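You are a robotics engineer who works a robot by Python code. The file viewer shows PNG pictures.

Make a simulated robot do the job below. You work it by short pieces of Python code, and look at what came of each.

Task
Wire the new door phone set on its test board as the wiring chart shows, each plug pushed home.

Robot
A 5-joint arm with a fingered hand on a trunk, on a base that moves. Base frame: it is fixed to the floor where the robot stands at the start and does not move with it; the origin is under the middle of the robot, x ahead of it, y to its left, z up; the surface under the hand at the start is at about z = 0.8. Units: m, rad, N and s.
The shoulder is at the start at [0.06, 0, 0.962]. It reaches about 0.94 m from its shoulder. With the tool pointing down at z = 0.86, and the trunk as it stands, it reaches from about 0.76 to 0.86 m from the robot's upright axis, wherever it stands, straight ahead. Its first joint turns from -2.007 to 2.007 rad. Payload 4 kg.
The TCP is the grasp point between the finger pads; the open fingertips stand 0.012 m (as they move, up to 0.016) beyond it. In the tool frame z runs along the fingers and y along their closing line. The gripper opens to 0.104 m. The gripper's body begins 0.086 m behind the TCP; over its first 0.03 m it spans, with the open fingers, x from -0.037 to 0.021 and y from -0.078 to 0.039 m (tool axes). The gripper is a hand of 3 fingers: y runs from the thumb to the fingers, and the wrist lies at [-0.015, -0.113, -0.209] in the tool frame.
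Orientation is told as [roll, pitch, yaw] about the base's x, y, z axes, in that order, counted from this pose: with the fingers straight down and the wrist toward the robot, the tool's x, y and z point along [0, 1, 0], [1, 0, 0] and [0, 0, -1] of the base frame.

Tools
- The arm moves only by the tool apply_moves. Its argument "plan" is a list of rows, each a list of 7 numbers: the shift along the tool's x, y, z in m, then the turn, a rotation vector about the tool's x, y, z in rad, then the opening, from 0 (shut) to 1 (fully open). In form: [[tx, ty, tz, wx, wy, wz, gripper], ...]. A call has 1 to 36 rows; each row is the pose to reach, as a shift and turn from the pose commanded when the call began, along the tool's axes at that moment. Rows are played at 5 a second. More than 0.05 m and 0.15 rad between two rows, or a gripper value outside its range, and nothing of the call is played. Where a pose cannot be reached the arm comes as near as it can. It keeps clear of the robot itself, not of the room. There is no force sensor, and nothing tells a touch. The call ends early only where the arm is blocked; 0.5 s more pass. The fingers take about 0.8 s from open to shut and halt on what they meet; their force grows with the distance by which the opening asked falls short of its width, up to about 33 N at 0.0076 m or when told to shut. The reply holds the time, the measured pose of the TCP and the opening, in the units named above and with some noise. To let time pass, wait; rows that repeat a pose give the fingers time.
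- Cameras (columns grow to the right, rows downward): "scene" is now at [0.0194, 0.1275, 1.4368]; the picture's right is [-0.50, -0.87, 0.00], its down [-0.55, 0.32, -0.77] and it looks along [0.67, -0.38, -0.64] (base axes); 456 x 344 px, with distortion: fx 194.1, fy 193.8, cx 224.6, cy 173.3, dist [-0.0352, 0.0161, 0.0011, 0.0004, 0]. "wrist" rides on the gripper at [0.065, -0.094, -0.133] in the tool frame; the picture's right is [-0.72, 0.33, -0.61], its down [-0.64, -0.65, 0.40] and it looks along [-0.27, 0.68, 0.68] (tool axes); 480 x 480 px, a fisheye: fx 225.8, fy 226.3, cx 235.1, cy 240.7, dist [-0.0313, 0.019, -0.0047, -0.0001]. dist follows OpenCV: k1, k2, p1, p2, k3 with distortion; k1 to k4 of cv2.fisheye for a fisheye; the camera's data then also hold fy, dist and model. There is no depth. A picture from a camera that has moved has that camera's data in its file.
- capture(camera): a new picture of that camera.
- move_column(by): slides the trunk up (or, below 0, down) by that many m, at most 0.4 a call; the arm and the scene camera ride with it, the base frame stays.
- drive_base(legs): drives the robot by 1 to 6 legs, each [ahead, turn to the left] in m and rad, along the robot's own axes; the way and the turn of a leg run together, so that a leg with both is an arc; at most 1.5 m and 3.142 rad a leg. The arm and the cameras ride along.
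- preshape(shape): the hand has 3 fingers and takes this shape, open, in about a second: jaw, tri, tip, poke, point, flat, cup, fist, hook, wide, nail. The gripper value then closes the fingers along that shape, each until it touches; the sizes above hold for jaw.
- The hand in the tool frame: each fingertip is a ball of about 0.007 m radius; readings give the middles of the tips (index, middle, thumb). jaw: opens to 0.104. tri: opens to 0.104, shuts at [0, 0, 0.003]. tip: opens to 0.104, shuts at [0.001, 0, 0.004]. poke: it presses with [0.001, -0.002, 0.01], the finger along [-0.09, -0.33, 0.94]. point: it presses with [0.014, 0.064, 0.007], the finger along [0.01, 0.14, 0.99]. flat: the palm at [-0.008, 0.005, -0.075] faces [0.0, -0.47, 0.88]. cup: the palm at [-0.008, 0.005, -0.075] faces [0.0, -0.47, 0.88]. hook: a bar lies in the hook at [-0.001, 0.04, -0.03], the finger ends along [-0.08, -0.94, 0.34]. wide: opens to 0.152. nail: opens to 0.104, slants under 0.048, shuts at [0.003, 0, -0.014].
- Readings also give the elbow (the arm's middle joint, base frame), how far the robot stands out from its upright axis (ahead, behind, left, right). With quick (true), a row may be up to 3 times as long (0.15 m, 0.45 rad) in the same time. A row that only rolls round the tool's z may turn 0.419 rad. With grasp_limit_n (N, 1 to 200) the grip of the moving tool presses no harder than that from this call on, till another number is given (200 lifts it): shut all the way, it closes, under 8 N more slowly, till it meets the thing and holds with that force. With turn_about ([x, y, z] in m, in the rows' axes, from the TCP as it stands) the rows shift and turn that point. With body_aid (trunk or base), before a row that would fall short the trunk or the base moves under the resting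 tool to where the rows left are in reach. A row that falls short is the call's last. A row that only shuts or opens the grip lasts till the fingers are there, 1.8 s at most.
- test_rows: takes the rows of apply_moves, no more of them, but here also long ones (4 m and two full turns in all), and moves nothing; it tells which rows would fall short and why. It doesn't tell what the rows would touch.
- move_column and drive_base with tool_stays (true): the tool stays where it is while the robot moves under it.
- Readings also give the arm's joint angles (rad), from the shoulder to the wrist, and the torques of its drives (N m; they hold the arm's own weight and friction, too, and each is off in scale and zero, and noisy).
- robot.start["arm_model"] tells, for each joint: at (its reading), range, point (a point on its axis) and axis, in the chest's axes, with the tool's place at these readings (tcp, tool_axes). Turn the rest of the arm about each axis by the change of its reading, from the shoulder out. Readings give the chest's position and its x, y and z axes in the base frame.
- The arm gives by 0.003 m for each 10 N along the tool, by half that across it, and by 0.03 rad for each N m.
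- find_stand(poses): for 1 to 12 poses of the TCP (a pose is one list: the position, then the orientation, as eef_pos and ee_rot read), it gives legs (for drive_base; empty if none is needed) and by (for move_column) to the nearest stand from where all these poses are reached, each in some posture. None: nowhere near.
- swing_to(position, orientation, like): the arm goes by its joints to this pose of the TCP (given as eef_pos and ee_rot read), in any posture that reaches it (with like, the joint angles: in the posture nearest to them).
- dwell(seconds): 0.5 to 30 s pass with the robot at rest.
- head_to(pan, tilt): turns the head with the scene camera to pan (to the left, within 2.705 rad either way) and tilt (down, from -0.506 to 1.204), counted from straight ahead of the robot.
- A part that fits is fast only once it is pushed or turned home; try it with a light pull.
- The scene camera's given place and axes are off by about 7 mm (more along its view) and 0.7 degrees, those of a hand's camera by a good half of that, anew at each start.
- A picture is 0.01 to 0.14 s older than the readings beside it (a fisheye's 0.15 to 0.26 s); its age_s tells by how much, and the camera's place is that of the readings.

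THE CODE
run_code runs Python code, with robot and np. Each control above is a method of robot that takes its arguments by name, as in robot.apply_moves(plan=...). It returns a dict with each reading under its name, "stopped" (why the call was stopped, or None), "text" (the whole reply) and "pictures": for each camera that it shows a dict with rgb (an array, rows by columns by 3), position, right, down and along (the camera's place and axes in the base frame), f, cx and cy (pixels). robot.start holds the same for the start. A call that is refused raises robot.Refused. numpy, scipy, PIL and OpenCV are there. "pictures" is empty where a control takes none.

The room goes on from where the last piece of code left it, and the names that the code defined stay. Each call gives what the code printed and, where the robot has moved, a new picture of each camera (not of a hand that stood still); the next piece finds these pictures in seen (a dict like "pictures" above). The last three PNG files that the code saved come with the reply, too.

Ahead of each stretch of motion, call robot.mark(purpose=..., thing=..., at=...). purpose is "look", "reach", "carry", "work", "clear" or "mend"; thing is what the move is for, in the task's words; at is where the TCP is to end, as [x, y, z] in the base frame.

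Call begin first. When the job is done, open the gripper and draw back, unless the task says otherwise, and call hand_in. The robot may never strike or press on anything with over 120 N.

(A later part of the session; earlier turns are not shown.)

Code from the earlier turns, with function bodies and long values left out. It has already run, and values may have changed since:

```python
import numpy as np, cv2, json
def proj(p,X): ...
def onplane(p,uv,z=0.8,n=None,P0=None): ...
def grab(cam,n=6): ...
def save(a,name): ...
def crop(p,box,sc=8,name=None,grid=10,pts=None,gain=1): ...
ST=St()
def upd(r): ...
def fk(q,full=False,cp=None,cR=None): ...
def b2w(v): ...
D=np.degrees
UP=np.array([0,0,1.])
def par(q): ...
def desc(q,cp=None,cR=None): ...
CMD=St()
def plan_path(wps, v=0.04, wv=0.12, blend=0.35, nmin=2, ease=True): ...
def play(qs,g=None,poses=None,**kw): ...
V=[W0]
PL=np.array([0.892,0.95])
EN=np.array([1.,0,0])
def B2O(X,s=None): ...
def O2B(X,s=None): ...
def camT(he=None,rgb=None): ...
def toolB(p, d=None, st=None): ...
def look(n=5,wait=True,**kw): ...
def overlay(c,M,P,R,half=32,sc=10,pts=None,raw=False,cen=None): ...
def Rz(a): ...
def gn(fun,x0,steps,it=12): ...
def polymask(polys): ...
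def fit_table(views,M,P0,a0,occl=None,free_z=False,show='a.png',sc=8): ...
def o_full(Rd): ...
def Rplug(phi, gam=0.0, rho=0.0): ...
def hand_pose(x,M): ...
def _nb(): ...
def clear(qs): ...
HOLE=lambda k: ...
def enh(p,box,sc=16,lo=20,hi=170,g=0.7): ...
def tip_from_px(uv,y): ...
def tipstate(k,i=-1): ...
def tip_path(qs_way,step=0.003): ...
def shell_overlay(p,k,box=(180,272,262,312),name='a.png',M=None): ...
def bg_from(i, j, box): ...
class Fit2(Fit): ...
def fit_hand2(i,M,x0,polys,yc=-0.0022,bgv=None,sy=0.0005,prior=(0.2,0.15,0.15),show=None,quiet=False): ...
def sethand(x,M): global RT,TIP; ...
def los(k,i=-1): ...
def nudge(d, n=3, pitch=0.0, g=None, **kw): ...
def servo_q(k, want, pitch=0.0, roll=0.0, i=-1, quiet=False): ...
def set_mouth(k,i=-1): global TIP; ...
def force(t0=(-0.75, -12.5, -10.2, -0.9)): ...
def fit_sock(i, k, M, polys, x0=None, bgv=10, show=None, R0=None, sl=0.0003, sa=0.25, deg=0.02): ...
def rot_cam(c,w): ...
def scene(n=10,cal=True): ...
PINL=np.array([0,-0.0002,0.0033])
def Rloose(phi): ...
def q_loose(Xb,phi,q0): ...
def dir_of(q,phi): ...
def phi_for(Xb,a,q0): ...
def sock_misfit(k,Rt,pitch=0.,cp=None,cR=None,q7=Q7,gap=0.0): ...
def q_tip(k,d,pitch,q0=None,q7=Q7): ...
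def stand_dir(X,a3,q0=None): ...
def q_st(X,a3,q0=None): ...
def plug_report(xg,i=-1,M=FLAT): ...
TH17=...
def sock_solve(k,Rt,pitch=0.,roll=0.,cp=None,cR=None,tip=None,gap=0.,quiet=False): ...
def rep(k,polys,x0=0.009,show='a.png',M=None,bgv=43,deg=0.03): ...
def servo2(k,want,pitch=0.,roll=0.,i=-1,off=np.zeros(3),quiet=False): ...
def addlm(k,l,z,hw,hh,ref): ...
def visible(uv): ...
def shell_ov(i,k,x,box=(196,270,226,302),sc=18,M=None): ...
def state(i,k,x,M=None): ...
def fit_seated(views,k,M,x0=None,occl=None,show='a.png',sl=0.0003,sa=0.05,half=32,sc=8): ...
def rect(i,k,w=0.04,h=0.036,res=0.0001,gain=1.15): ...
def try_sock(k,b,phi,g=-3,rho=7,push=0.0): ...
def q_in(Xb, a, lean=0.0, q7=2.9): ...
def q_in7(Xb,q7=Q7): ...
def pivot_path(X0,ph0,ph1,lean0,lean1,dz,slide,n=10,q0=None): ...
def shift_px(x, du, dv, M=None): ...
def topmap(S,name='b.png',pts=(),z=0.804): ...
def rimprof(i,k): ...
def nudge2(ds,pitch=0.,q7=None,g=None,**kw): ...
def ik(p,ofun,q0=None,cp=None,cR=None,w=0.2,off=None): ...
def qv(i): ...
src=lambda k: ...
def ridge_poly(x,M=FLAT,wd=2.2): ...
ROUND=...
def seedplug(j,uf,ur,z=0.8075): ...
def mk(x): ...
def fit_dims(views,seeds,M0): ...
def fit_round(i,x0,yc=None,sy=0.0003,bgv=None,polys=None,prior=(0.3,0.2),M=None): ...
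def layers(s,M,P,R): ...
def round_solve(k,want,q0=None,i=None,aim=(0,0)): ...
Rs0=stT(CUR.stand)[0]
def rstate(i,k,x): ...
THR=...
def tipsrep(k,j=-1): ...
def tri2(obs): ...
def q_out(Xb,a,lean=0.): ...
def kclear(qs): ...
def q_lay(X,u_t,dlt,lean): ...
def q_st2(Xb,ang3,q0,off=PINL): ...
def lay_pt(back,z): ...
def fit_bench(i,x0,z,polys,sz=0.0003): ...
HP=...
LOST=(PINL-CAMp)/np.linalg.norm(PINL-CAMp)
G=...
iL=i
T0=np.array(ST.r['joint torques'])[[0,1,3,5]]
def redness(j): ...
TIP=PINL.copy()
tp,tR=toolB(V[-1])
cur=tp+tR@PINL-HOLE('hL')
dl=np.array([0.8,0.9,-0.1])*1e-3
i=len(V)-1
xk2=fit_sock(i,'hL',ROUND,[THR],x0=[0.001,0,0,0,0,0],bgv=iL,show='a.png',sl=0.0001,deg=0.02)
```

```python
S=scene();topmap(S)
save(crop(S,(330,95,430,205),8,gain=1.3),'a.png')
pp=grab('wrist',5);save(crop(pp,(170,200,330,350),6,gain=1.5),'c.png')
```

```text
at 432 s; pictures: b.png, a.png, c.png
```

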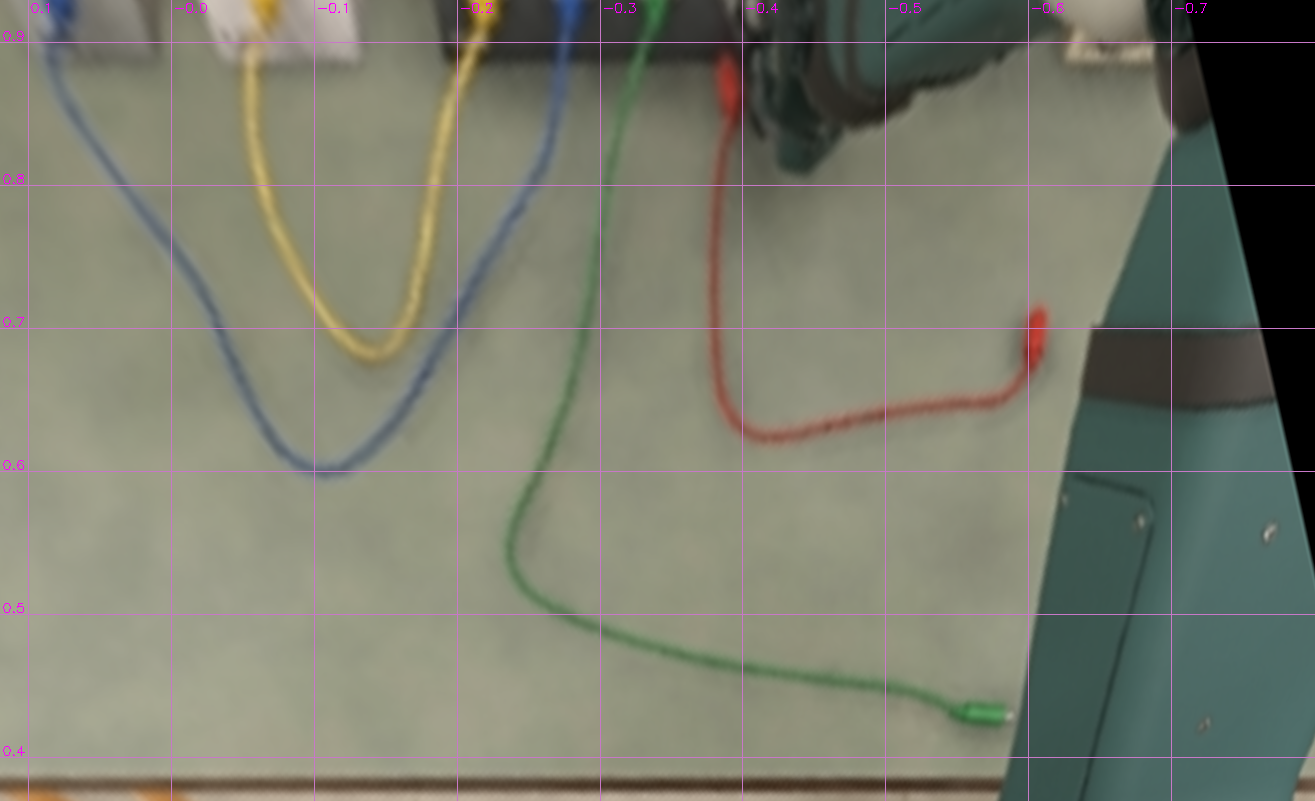

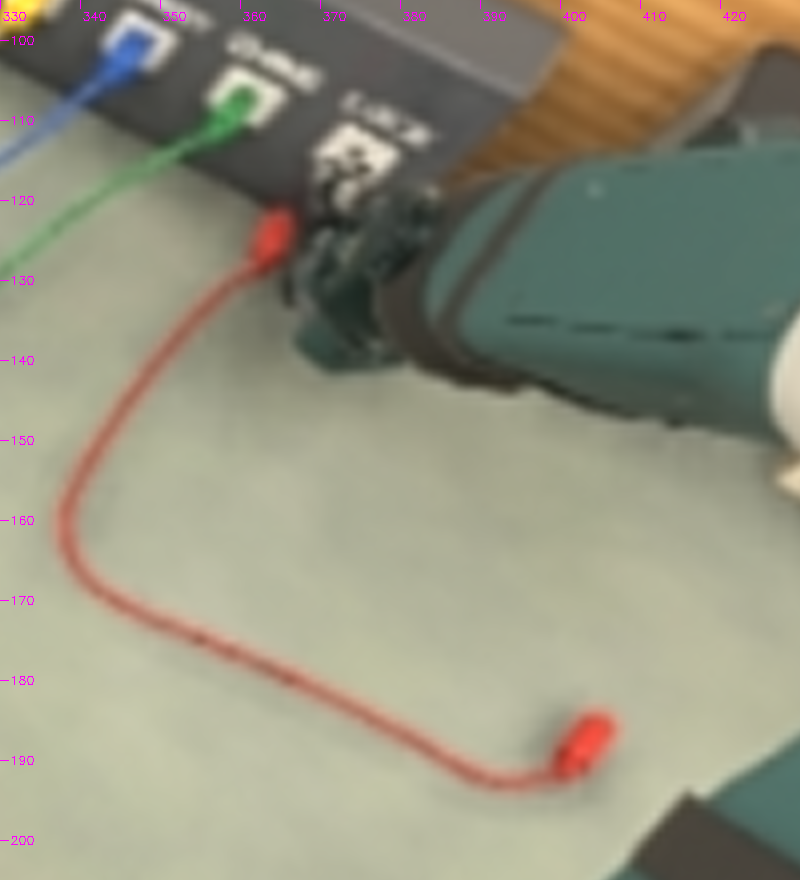

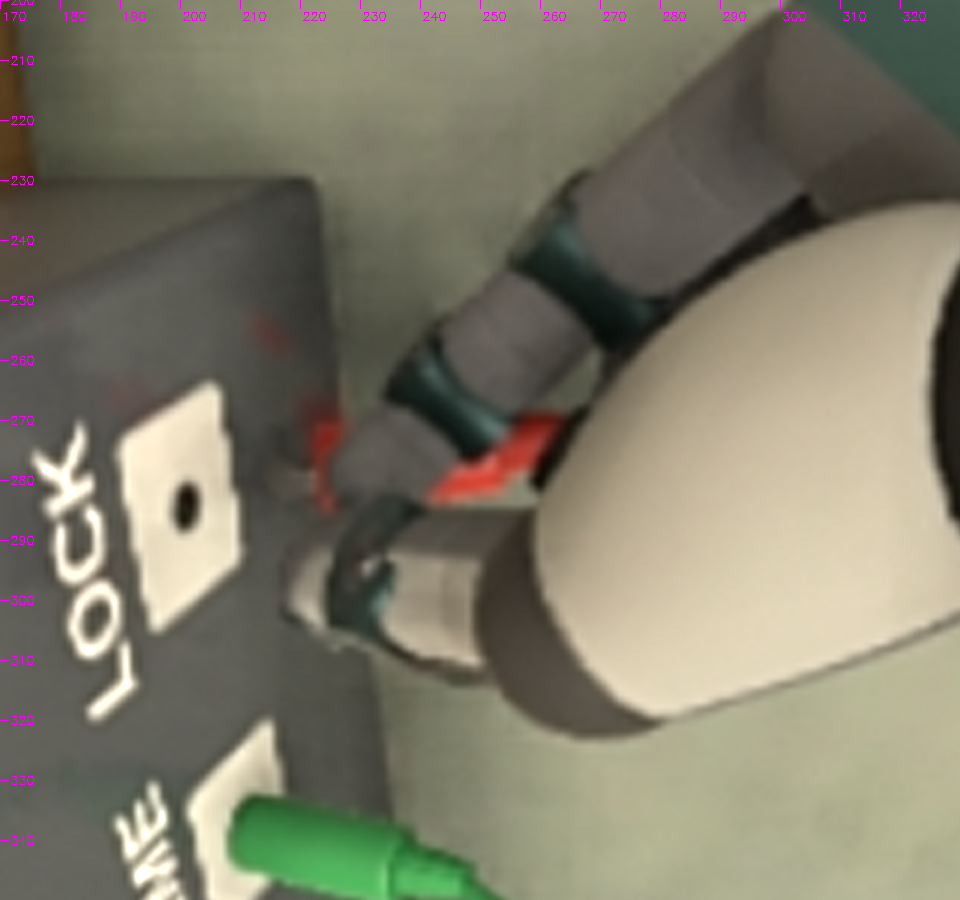

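```python
s_=[onplane(S,np.array([uv],float),n=UP,P0=np.array([0,0,0.808]))[0].round(4) for uv in ((365.2,122.3),(362.6,127.3))];print(s_)
RB8=(np.array([0.877,-0.388,0.807]),np.radians(9))
XB=RB8[0]-Rz(RB8[1])[:,0]*0.016;XB[2]=0.809
AB=np.radians([58,0,0.0]);qB=q_st(XB,AB,[0,0.6,2.0,-0.6,1.1]);print(desc(qB));clear([qB])
Lb=Rs0@fk(qB)[1]@LOST
qlB=q_st(XB-Lb*0.026+UP*0.004,AB,qB);pl_=par(qlB);p0=par(ST.q)
w1=p0.copy();w1[:3]+=b2w(np.array([-0.014,0.001,0.0]));w1[4]-=0.5;w1[3]-=0.1
qs=plan_path([w1,pl_],v=0.025,wv=0.135);print(len(qs));clear(qs)
print('to green',[int(1e3*np.linalg.norm(O2B(fk(q)[0]+HP@fk(q)[1].T)[:,None]-G,axis=2).min()) for q in qs+[qB]])
robot.mark(purpose='mend',thing='second red plug: pick it up again from the bench',at=list(map(float,fk(qB)[0])))
r=play(qs,0.3)
p=look(verbose=1);i=len(V)-1
TH30=[(207,316),(209,309),(214,303),(221,301),(228,301),(235,303),(256,301),(258,286),(264,278),(280,278),(280,345),(203,345)]
IN30=[(229,266),(233,257),(241,251),(257,264),(249,272),(241,277),(233,275)]
RB9=fit_table([i],ROUND,*RB8,occl={i:polymask([TH30,IN30])},show='a.png')
tp,tR=toolB(p);print((tp+tR@PINL-XB).round(4),'lag',((O2B(p['cp'])-tp)*1e3).round(1),ST.r['fingertips'])
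```

```text
[array([ 0.8798, -0.3878,  0.808 ]), array([ 0.8479, -0.3906,  0.808 ])]
q [-0.16  0.74  1.83 -0.56  1.21] tcp [ 0.857 -0.395  0.811] tilt 58.0 ytilt 0.0 ydir -41.1 wrist [ 0.649 -0.46   0.909] elbow [ 0.428 -0.489  1.187] cam [ 0.734 -0.392  0.936]
over bench mm [3.] to face mm [8.]
12
over bench mm [16. 18. 20. 22. 22. 23. 23. 25. 26. 27. 26. 26.] to face mm [20. 23. 27. 29. 30. 29. 28. 27. 27. 26. 26. 26.]
to green [49, 45, 42, 40, 39, 38, 39, 38, 38, 40, 42, 43, 54]
t 434.4 tcp(b) [ 0.8377 -0.3956  0.8332]  meas-cmd mm [-0.8 -0.6 -0.2] mrad [-2.  1.  2.] w 0.0321 chest z 0.9618
he [-2.8 -1.3  2.9 -0.6  4.9  2.7  1.   1.7  2.5 -0.1] +- [0.2 0.1 0.4 0.4 0.4 0.5] planes [0.8887 0.9471] [0.5 0.6] sock z 0.8501 stand 1 [ 0.7  0.4 11.6]
 v 166 6 rms 0.11 d [-1.3 -0.1  0.7  1.5  1.  -0.4]
plug front [ 0.8799 -0.3877  0.807 ] dir 7.6 rms 0.46
[-0.0202  0.0003  0.0231] lag [ 2.1 -0.4 -0.5] [[0.0003, 0.0231, 0.0041], [-0.0094, -0.0033, -0.0467], [0.0007, -0.0231, 0.0027]]
at 435 s; pictures: scene, wrist, a.png
```

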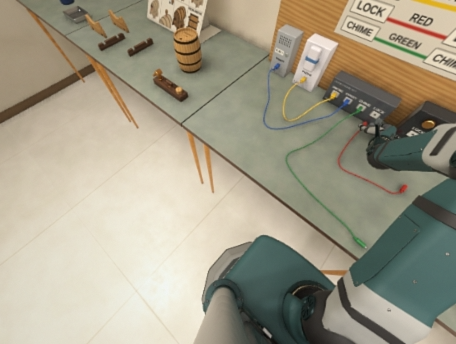

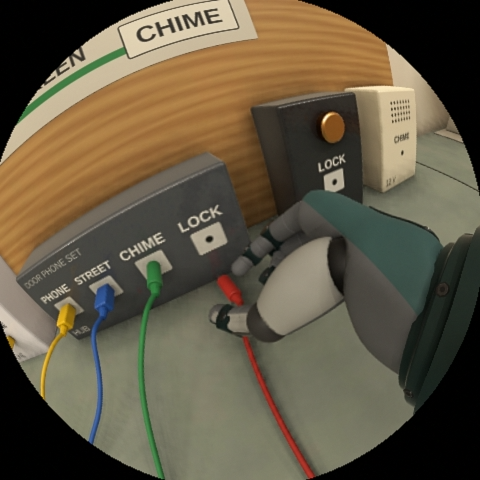

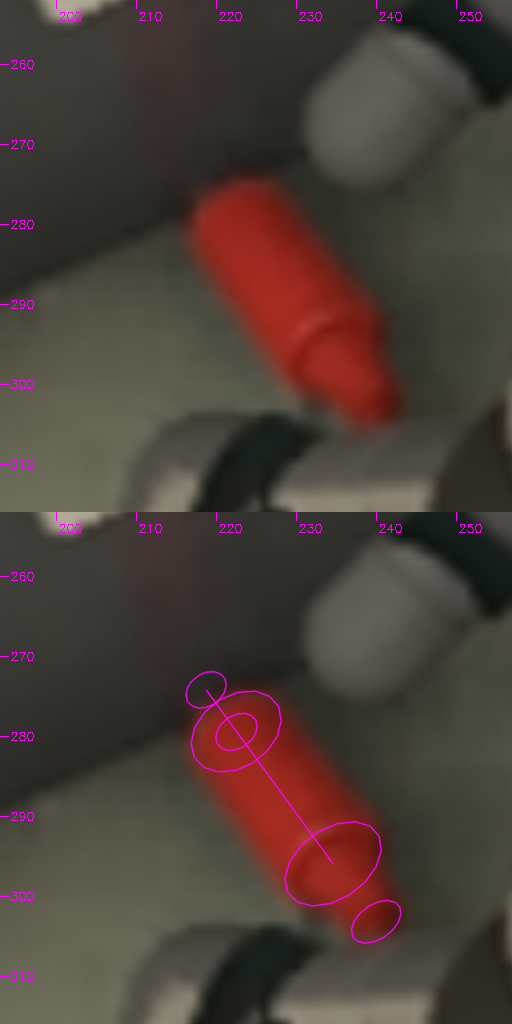

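```python
XB=np.array([0.8795,-0.3877,0.807])-Rz(RB9[1])[:,0]*0.018;XB[2]=0.8098
off=np.array([-0.0003,0.0,0])
qg=q_st(XB+off,AB,qB)
wm=par(qg);wm[:3]+=b2w(np.array([-0.001,0.0,0.017]))
qs=plan_path([wm,par(qg)],v=0.013,wv=0.1);print(len(qs));clear(qs)
r=play(qs+[qg],[0.29]*(len(qs)-1)+[0.28,0.0],grasp_limit_n=7)
p=look(verbose=0,wait=False);i=len(V)-1
tp,tR=toolB(p);t=p['tips'];print((tp+tR@PINL).round(4),XB.round(4),ST.r['fingertips'],ST.r['joint torques'])
xb=fit_bench(i,np.r_[0,-0.0006,0.0055,AB[0],-0.15],0.8076,[THR]);plug_report(xb,M=ROUND)
save(overlay(camT(rgb=p['rgb']*1.8),*hand_pose(xb,ROUND),raw=True),'a.png')
```

```text
5
over bench mm [24. 22. 14.  7.  4.] to face mm [22. 13.  8.  8.  8.]
t 437.3 tcp(b) [ 0.8576 -0.3934  0.8109]  meas-cmd mm [ 0.8  1.2 -0.6] mrad [-2.  1.  4.] w 0.0143 chest z 0.9618
[ 0.861  -0.3888  0.8096] [ 0.8617 -0.3901  0.8098] [[0.0011, 0.0115, 0.0044], [-0.0088, -0.0039, -0.0464], [-0.0003, -0.0164, 0.003]] [-0.61, -11.73, 0.66, -8.74, 0.12, -1.03, 0.03]
v 167 grip mm [1.1 0.9 8.8] phi 57.9 gam -29.5 rms 0.29 tip px [208.3  275.35] pinch in plug [-20.1  -1.6   2. ]
plug front [ 0.8793 -0.3803  0.8076] dir 20.3 pitch -0.0 roll 0.1 pinch [ 0.861  -0.3888  0.8096] pinch in plug [-20.1  -1.6   2. ]
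at 437 s; pictures: scene, wrist, a.png
```

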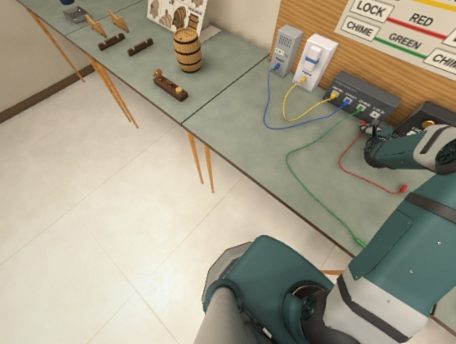

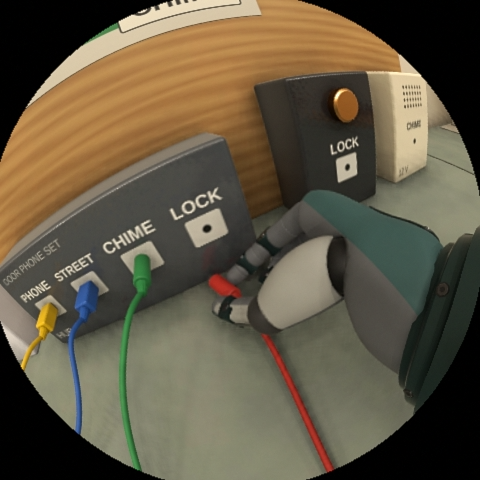

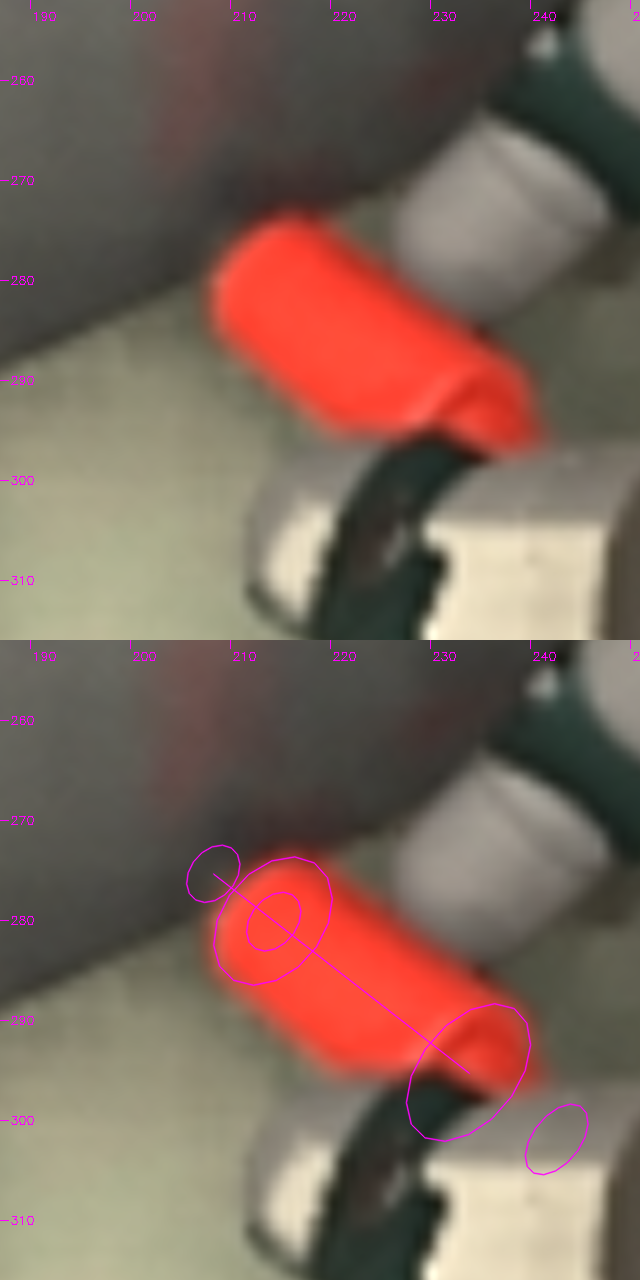

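```python
X0=XB+off;X1=X0+np.array([-0.011,-0.002,0.0003]);u20=Rz(np.radians(20))[:,0];v20=Rz(np.radians(20))[:,1]
X2=X1+u20*0.0068+v20*0.0003+UP*(-0.0005)
q1_=q_st(0.5*(X0+X1),AB,qg);q2_=q_st(X1,AB,qg);q3_=q_st(X2,AB,qg)
r=play([q1_,q2_],0.0)
r=play([q2_,q3_,q3_],[0.2,0.2,0.0],grasp_limit_n=12)
p=look(verbose=0,wait=False);i=len(V)-1
tp,tR=toolB(p);t=p['tips'];print((tp+tR@PINL).round(4),X2.round(4),ST.r['fingertips'],ST.r['joint torques'])
xb=fit_bench(i,np.r_[0,-0.0006,0.0035,AB[0],-0.15],0.8076,[THR]);plug_report(xb,M=ROUND)
save(overlay(camT(rgb=p['rgb']*1.8),*hand_pose(xb,ROUND),raw=True),'a.png')
```

```text
t 438.4 tcp(b) [ 0.8461 -0.3948  0.8115]  meas-cmd mm [ 0.3  1.7 -0.3] mrad [-2.  1.  4.] w 0.0107 chest z 0.9618
t 440.7 tcp(b) [ 0.8516 -0.392   0.8126]  meas-cmd mm [-0.4  2.2  1.2] mrad [-0.  0.  5.] w 0.0101 chest z 0.9618
[ 0.8551 -0.3876  0.8111] [ 0.8566 -0.3895  0.8096] [[0.001, 0.0091, 0.0034], [-0.009, -0.0034, -0.0526], [0.0, -0.0123, 0.0029]] [-0.58, -11.04, 0.14, -8.42, 0.08, -0.73, 0.06]
v 168 grip mm [-2.5 -0.7  5.9] phi 58.0 gam -10.5 rms 0.38 tip px [206.42 284.76] pinch in plug [-15.8  -0.6   3.5]
plug front [ 0.8669 -0.3771  0.8076] dir 39.4 pitch -0.0 roll 0.2 pinch [ 0.8551 -0.3876  0.8111] pinch in plug [-15.8  -0.6   3.5]
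at 441 s; pictures: scene, wrist, a.png
```

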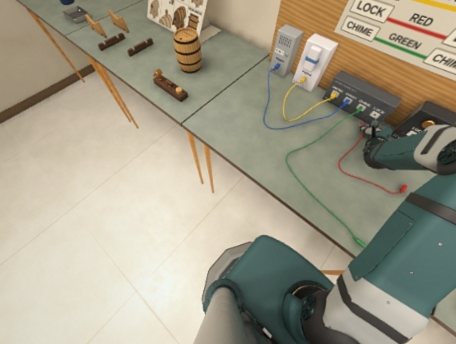

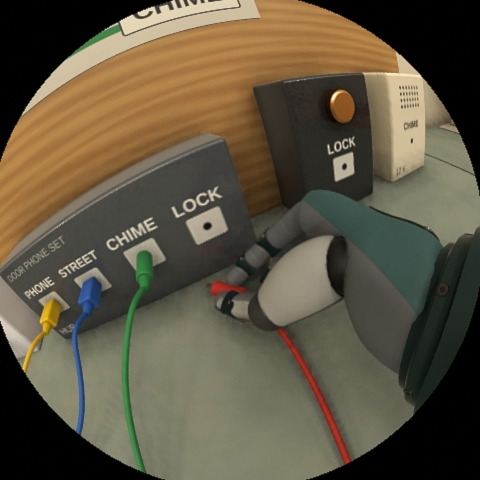

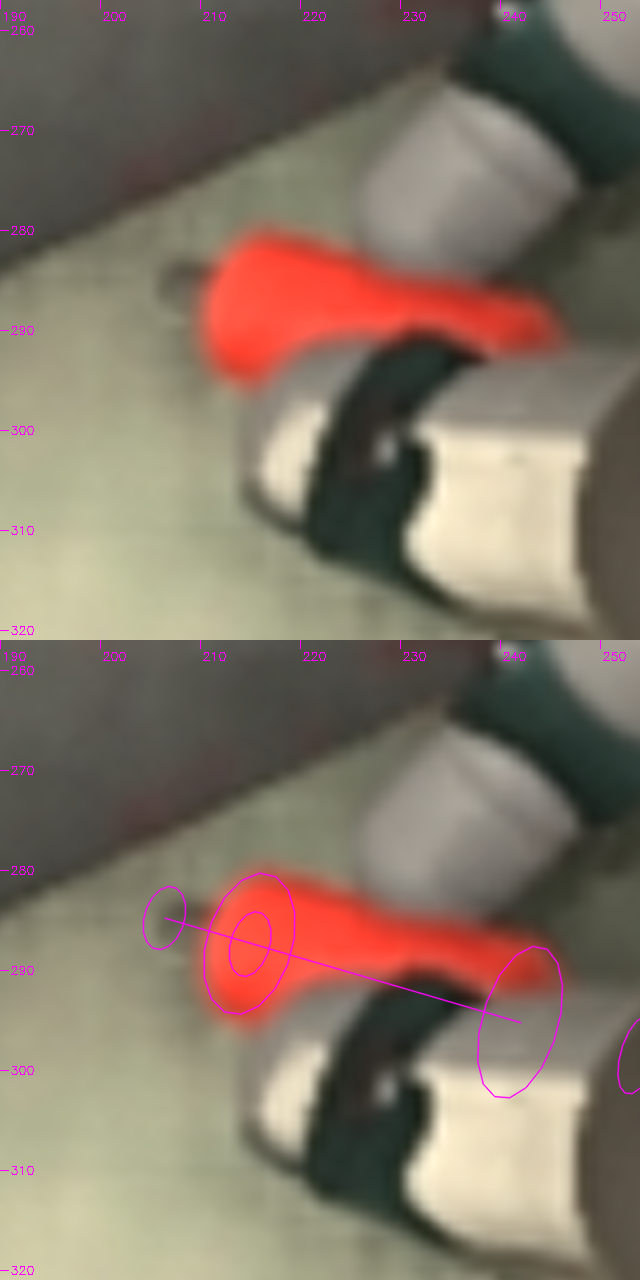

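```python
u39=Rz(np.radians(39.4))[:,0];u50=Rz(np.radians(49.5))[:,0]
Cc=np.array([0.8669,-0.3771,0.8076])-u39*0.012
lagc=np.array([0.0005,-0.0012,0])   # the arm stands about this much short of its aim
X3=Cc-u50*(0.0142+0.008)+lagc;X3[2]=0.8082
X4=Cc-u50*(0.0142+0.003)+lagc+np.array([0.0005,0.001,0]);X4[2]=0.8072
Xm=0.5*(X2+X3);Xm[2]=0.8092
qa_,qb_,qc_=[q_st(X,AB,qg) for X in (Xm,X3,X4)];qbc=q_st(0.5*(X3+X4),AB,qg)
r=play([q3_,qa_,qb_],[0.2,0.2,0.2],grasp_limit_n=4)
r=play([qb_,qbc,qc_,qc_],[0.09,0.085,0.085,0.0],grasp_limit_n=4)
p=look(verbose=0,wait=False);i=len(V)-1
tp,tR=toolB(p);t=p['tips'];print((tp+tR@PINL).round(4),X4.round(4),ST.r['fingertips'],ST.r['joint torques'])
THN=[(x+0.5,y-2.0) for x,y in THR]
xb=fit_bench(i,np.r_[PINL+Rplug(AB[0])[:,0]*0.016+[0,-0.0004,0],AB[0],-0.05],0.8076,[THN]);plug_report(xb,M=ROUND)
save(overlay(camT(rgb=p['rgb']*1.8),*hand_pose(xb,ROUND),raw=True,cen=(218,287)),'a.png')
```

```text
t 442.3 tcp(b) [ 0.8373 -0.4053  0.8117]  meas-cmd mm [-1.7  1.9  1.8] mrad [-1.  0.  3.] w 0.0226 chest z 0.9618
t 444.6 tcp(b) [ 0.8421 -0.4018  0.8101]  meas-cmd mm [-0.6  0.6  1.2] mrad [1. 1. 2.] w 0.0068 chest z 0.9618
[ 0.8465 -0.3981  0.8088] [ 0.8475 -0.398   0.8072] [[0.0005, 0.0091, 0.0039], [-0.0079, -0.0028, -0.0532], [0.0013, -0.0095, 0.0035]] [-1.24, -10.59, 0.69, -8.4, 0.13, -0.96, 0.06]
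v 169 grip mm [ 8.   0.4 18.3] phi 58.1 gam -1.9 rms 0.28 tip px [188.47 283.42] pinch in plug [-31.9   0.    1.1]
plug front [ 0.8682 -0.3747  0.8076] dir 47.2 pitch -0.0 roll 0.1 pinch [ 0.8465 -0.3981  0.8088] pinch in plug [-31.9   0.    1.1]
at 445 s; pictures: scene, wrist, a.png
```

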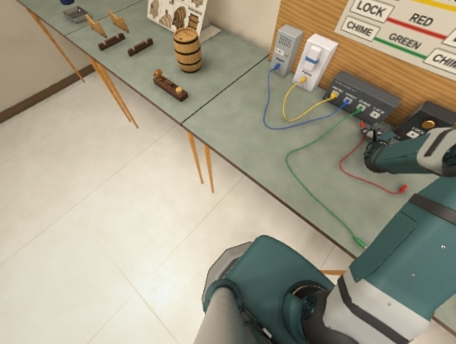

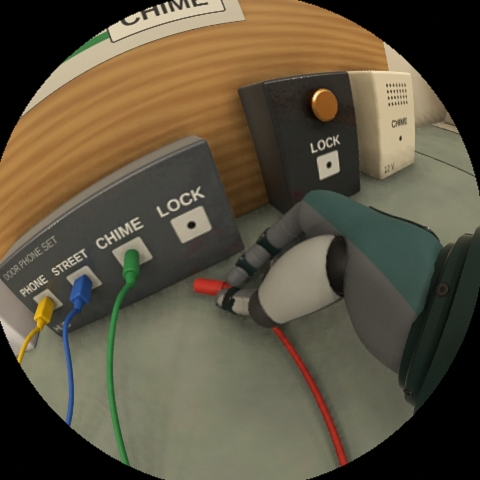

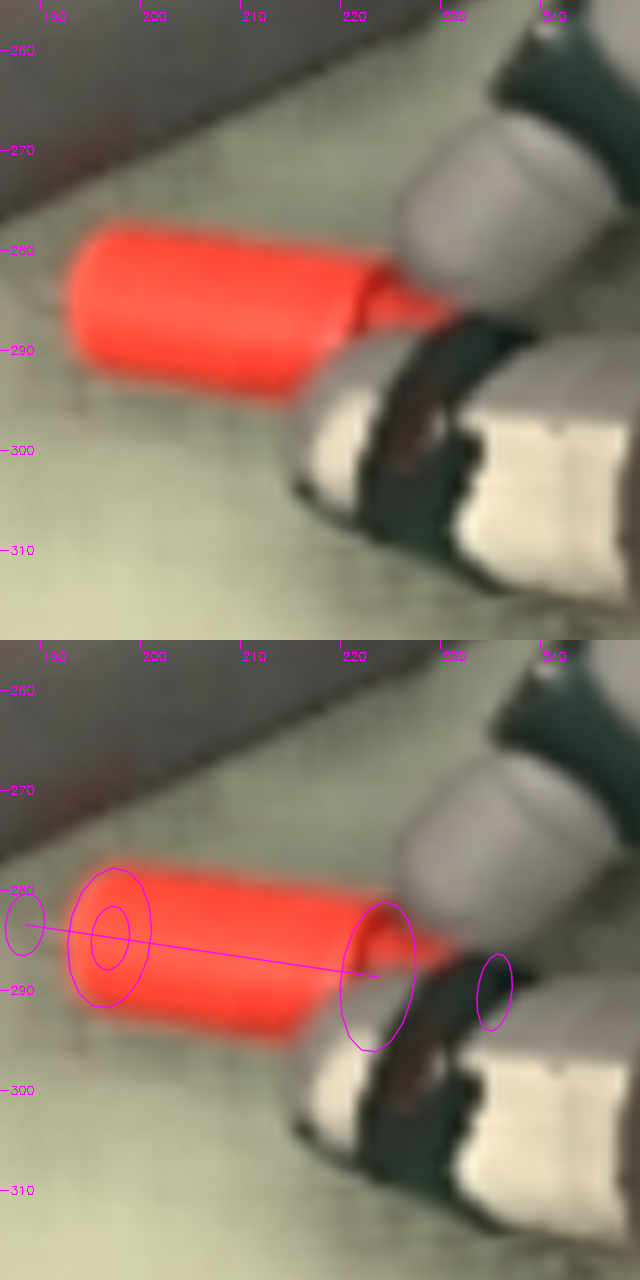

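```python
robot.mark(purpose='carry',thing='second red plug to hub LOCK',at=list(map(float,B2O(HOLE('hL')-EN*0.055))))
qs=[qc_,qc_]+[q_st(X4+np.array(d_),AB,qg) for d_ in ([-0.0005,-0.0005,0.004],[-0.002,-0.002,0.010])]
r=play(qs,0.0,grasp_limit_n=8)
p=look(verbose=0,wait=True);i=len(V)-1
tp,tR=toolB(p);t=p['tips'];print((tp+tR@PINL).round(4),ST.r['fingertips'],ST.r['joint torques'])
def fit_neck(i,x0,yc=-0.0002,bgv=None,polys=None,prior=(0.3,0.2),sy=0.0001):
    M=ROUND;c=camT(rgb=V[i]['rgb']);x=np.array(x0[:5],float);occ=polymask(polys or [THN,INN]);f6=lambda x:np.r_[x,0]
    def yn(x):
        _,Pt,Rt=hand_pose(f6(x),M);s=(PINL-Pt)@Rt[:,0];return (Pt+Rt[:,0]*s)[1]
    for rep_ in range(2):
        f=Fit2(c,*hand_pose(f6(x),M),occl=occ,margin=3);f.setup(*hand_pose(f6(x),M),bg=None if bgv is None else bg_from(i,bgv,f.box))
        x,e=gn(lambda x:np.r_[f.res(*hand_pose(f6(x),M)),4*(yn(x)-yc)/sy,4*(x[3:5]-np.array(x0[3:5]))/prior],x,[3e-4]*3+[0.015,0.015],it=12)
    x=f6(x);_,Pt,Rt=hand_pose(x,M);tip=Pt+Rt[:,0]*M['Ls']
    print('v',i,'grip mm',(x[:3]*1e3).round(1),'phi %.1f gam %.1f'%tuple(D(x[3:5])),'rms %.2f'%e,'tip px',proj(c,tip)[0].round(2),'tip',(tip*1e3).round(1),'pinch in plug',((PINL-Pt)@Rt*1e3).round(1))
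    return x
INN=[(224,277),(228,268),(236,264),(250,274),(244,283),(236,288),(228,285)]
xb0=fit_neck(i-1,xb);xg=fit_neck(i,xb)
save(np.hstack([overlay(camT(rgb=V[j]['rgb']*1.8),*hand_pose(x,ROUND),raw=True,cen=(216,287),half=34,sc=9) for j,x in((i-1,xb0),(i,xg))]),'a.png')
```

```text
t 445.9 tcp(b) [ 0.8409 -0.4032  0.8192]  meas-cmd mm [0.2 1.2 0.3] mrad [-1.  2.  2.] w 0.0062 chest z 0.9618
[ 0.8459 -0.3998  0.8182] [[0.0005, 0.0091, 0.0039], [-0.0086, -0.0035, -0.0542], [0.0005, -0.0093, 0.002]] [-0.5, -11.11, 0.25, -8.84, 0.11, -1.07, 0.13]
v 169 grip mm [ 8.1  0.1 17.5] phi 56.8 gam -1.0 rms 0.26 tip px [188.11 283.34] tip [21.4  0.5 37.8] pinch in plug [-31.3  -0.    1. ]
v 170 grip mm [ 6.2 -0.8 20.8] phi 64.9 gam 1.9 rms 0.33 tip px [188.87 289.93] tip [16.5 -1.7 42.8] pinch in plug [-33.5  -0.    1.8]
at 446 s; pictures: scene, wrist, a.png
```

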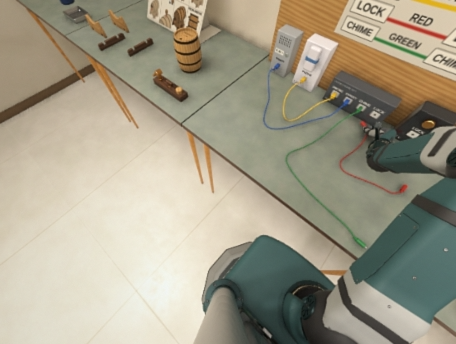

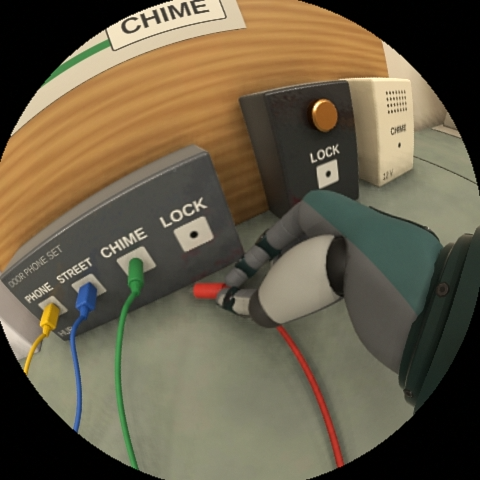

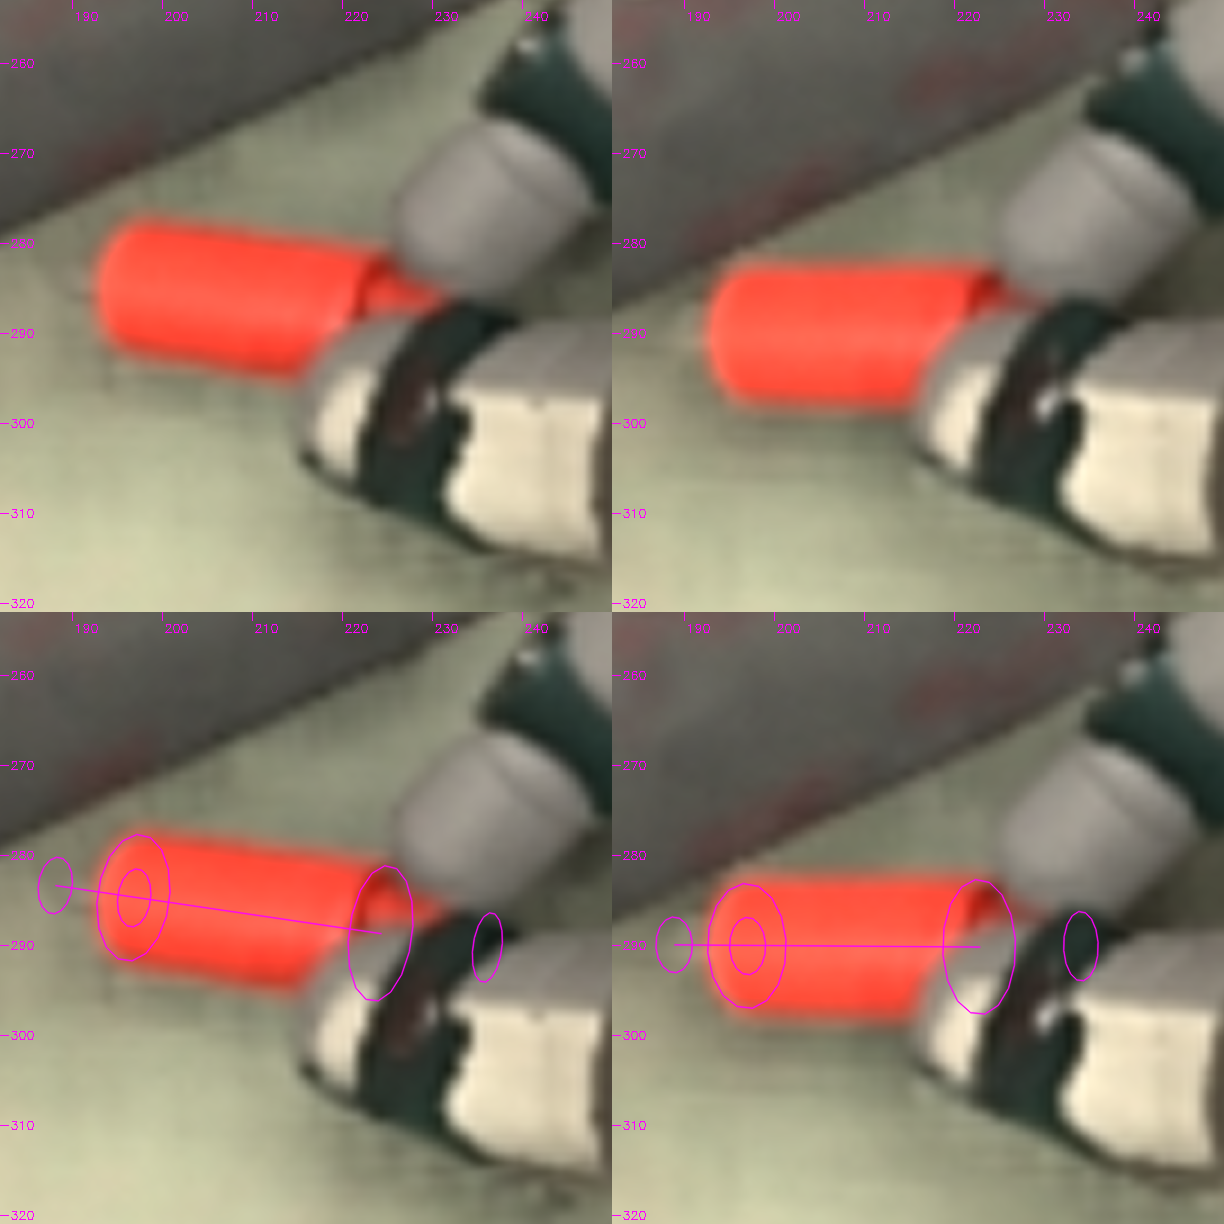

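```python
upd(robot.dwell(seconds=1.0))
p=look(verbose=0,wait=False);i=len(V)-1;print(ST.r['fingertips'],ST.r['width'])
xg2=fit_neck(i,xg)
save(np.hstack([enh(V[j],(180,262,250,316),sc=9,lo=0,hi=170) for j in (i-1,i)]),'a.png')
```

```text
[[0.0005, 0.0091, 0.0039], [-0.0086, -0.0035, -0.0542], [0.0005, -0.0093, 0.002]] 0.0063
v 171 grip mm [ 6.2 -0.9 20.5] phi 64.5 gam 2.2 rms 0.35 tip px [188.81 289.98] tip [16.6 -1.9 42.5] pinch in plug [-33.2  -0.    1.8]
at 447 s; pictures: scene, wrist, a.png
```

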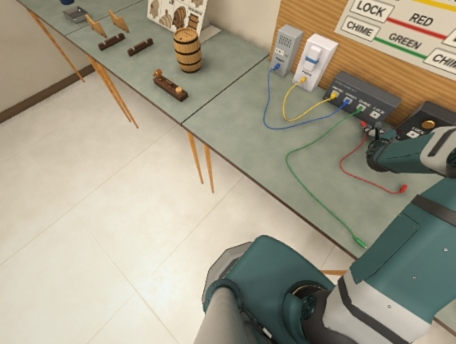

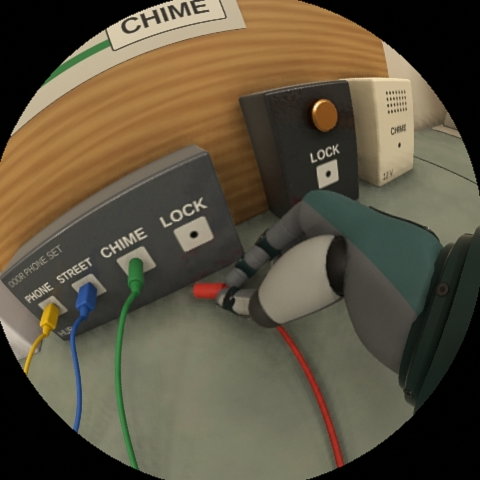

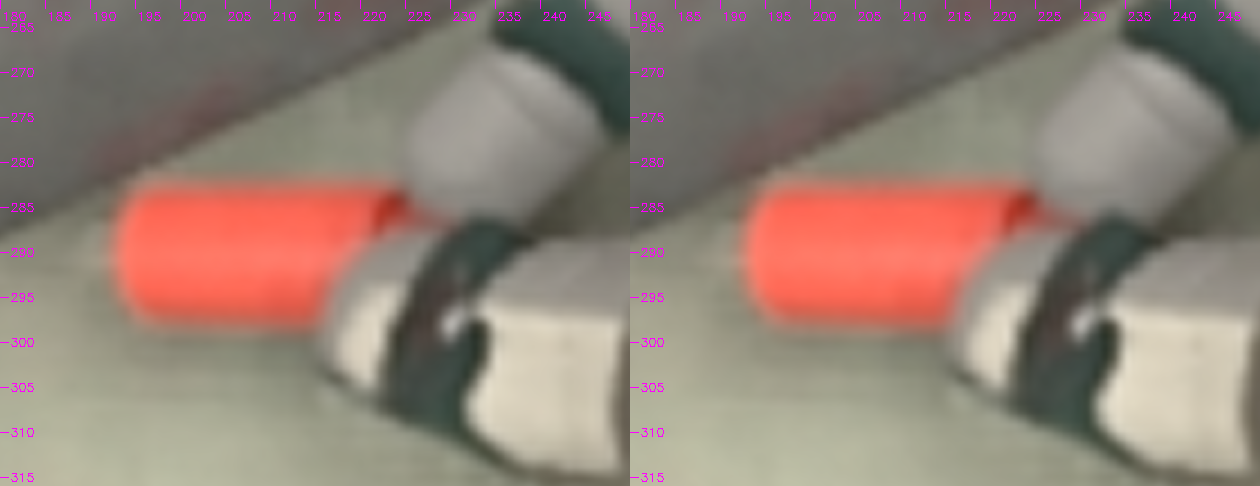

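```python
xg=0.5*(xg+xg2);sethand(xg,ROUND)
qe=round_solve('hL',-EN*0.010+np.array([0,0.0,0.0005]));pe=par(qe);p0=par(ik(CMD.p,o_full(CMD.R),CMD.q)[0]);print(desc(qe))
w1=p0.copy();w1[:3]+=b2w(np.array([-0.012,-0.005,0.028]));w1[4]+=0.25;w1[3]+=0.06
w2=pe.copy();w2[:3]+=b2w(np.array([-0.008,0.0,0.003]));w2[4]-=0.25
qs=plan_path([w1,w2,pe],v=0.016,wv=0.13);print(len(qs));clear(qs)
tips=np.array([O2B(fk(q)[0]+fk(q)[1]@TIP) for q in qs]);print('tip to face',((PL[0]-tips[:,0])*1e3).round(0),'tip to green',(np.linalg.norm(tips[:,None]-G,axis=2).min(1)*1e3).round(0))
assert (PL[0]-tips[:,0]).min()>0.007
r=play(qs,0.0)
p=look(verbose=1);i=len(V)-1;print(ST.r['fingertips']);iL2=i
T0=np.array(ST.r['joint torques'])[[0,1,3,5]];print('T0',T0)
x_=fit_neck(i,xg,bgv=iL)
d,L=rstate(i,'hL',x_);tipsrep('hL')
save(overlay(camT(rgb=p['rgb']*1.5),*hand_pose(x_,ROUND),raw=True,cen=(208,287),half=36,sc=9),'a.png')
save(shell_ov(i,'hL',x_,box=(170,274,216,306),M=ROUND),'b.png')
```

```text
q [-0.222  0.557  1.863 -0.073  2.784] e 0.0000 over bench 14
q [-0.22  0.56  1.86 -0.07  2.78] tcp [ 0.83  -0.397  0.852] tilt 57.9 ytilt -72.8 ydir -97.8 wrist [ 0.638 -0.432  0.989] elbow [ 0.381 -0.482  1.23 ] cam [ 0.74  -0.478  0.978]
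14
over bench mm [18. 30. 31. 30. 28. 26. 24. 23. 21. 20. 19. 17. 15. 14.] to face mm [27. 34. 38. 40. 43. 45. 48. 50. 51. 52. 52. 50. 47. 46.]
tip to face [19. 23. 24. 24. 23. 22. 21. 20. 20. 19. 18. 15. 12. 10.] tip to green [46. 40. 39. 39. 40. 41. 42. 43. 45. 47. 49. 52. 55. 57.]
t 450.6 tcp(b) [ 0.83   -0.3964  0.8501]  meas-cmd mm [-0.1  1.1 -1.4] mrad [-2.  0.  6.] w 0.0063 chest z 0.9618
he [-2.8 -1.4  2.8 -1.   5.1  2.8  1.1  1.9  2.6 -0. ] +- [0.2 0.1 0.4 0.4 0.4 0.5] planes [0.8887 0.9471] [0.5 0.6] sock z 0.8501 stand 1 [ 0.7  0.5 11.7]
 v 172 7 rms 0.12 d [ 0.2 -0.2  0.7 -2.4  3.  -2.1]
[[0.0005, 0.0091, 0.0039], [-0.0086, -0.0035, -0.0542], [0.0005, -0.0093, 0.002]]
T0 [ -0.71 -10.87  -9.58  -0.82]
v 172 grip mm [ 5.7 -0.7 22.2] phi 66.6 gam 1.4 rms 0.46 tip px [189.16 290.83] tip [15.4 -1.3 44.5] pinch in plug [-34.6   0.    2.3]
tip-hole [-8.74  2.48 -0.65] yaw 1.8 pitch up -1.4 off los [ 7.8  -8.58] los [ 1.    0.61 -0.91] hole px [180.51 288.78] tip px [189.16 290.83] pinch-hole [-52.5  -1.1   1.1]
PINL [-52.5  -1.1   1.1] index [-52.1  -4.   -7.7] thumb [-53.1   0.7  10.2] line left of axis -1.9 lag [-0.1 -0.7 -0.1]
at 451 s; pictures: scene, wrist, a.png, b.png
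```

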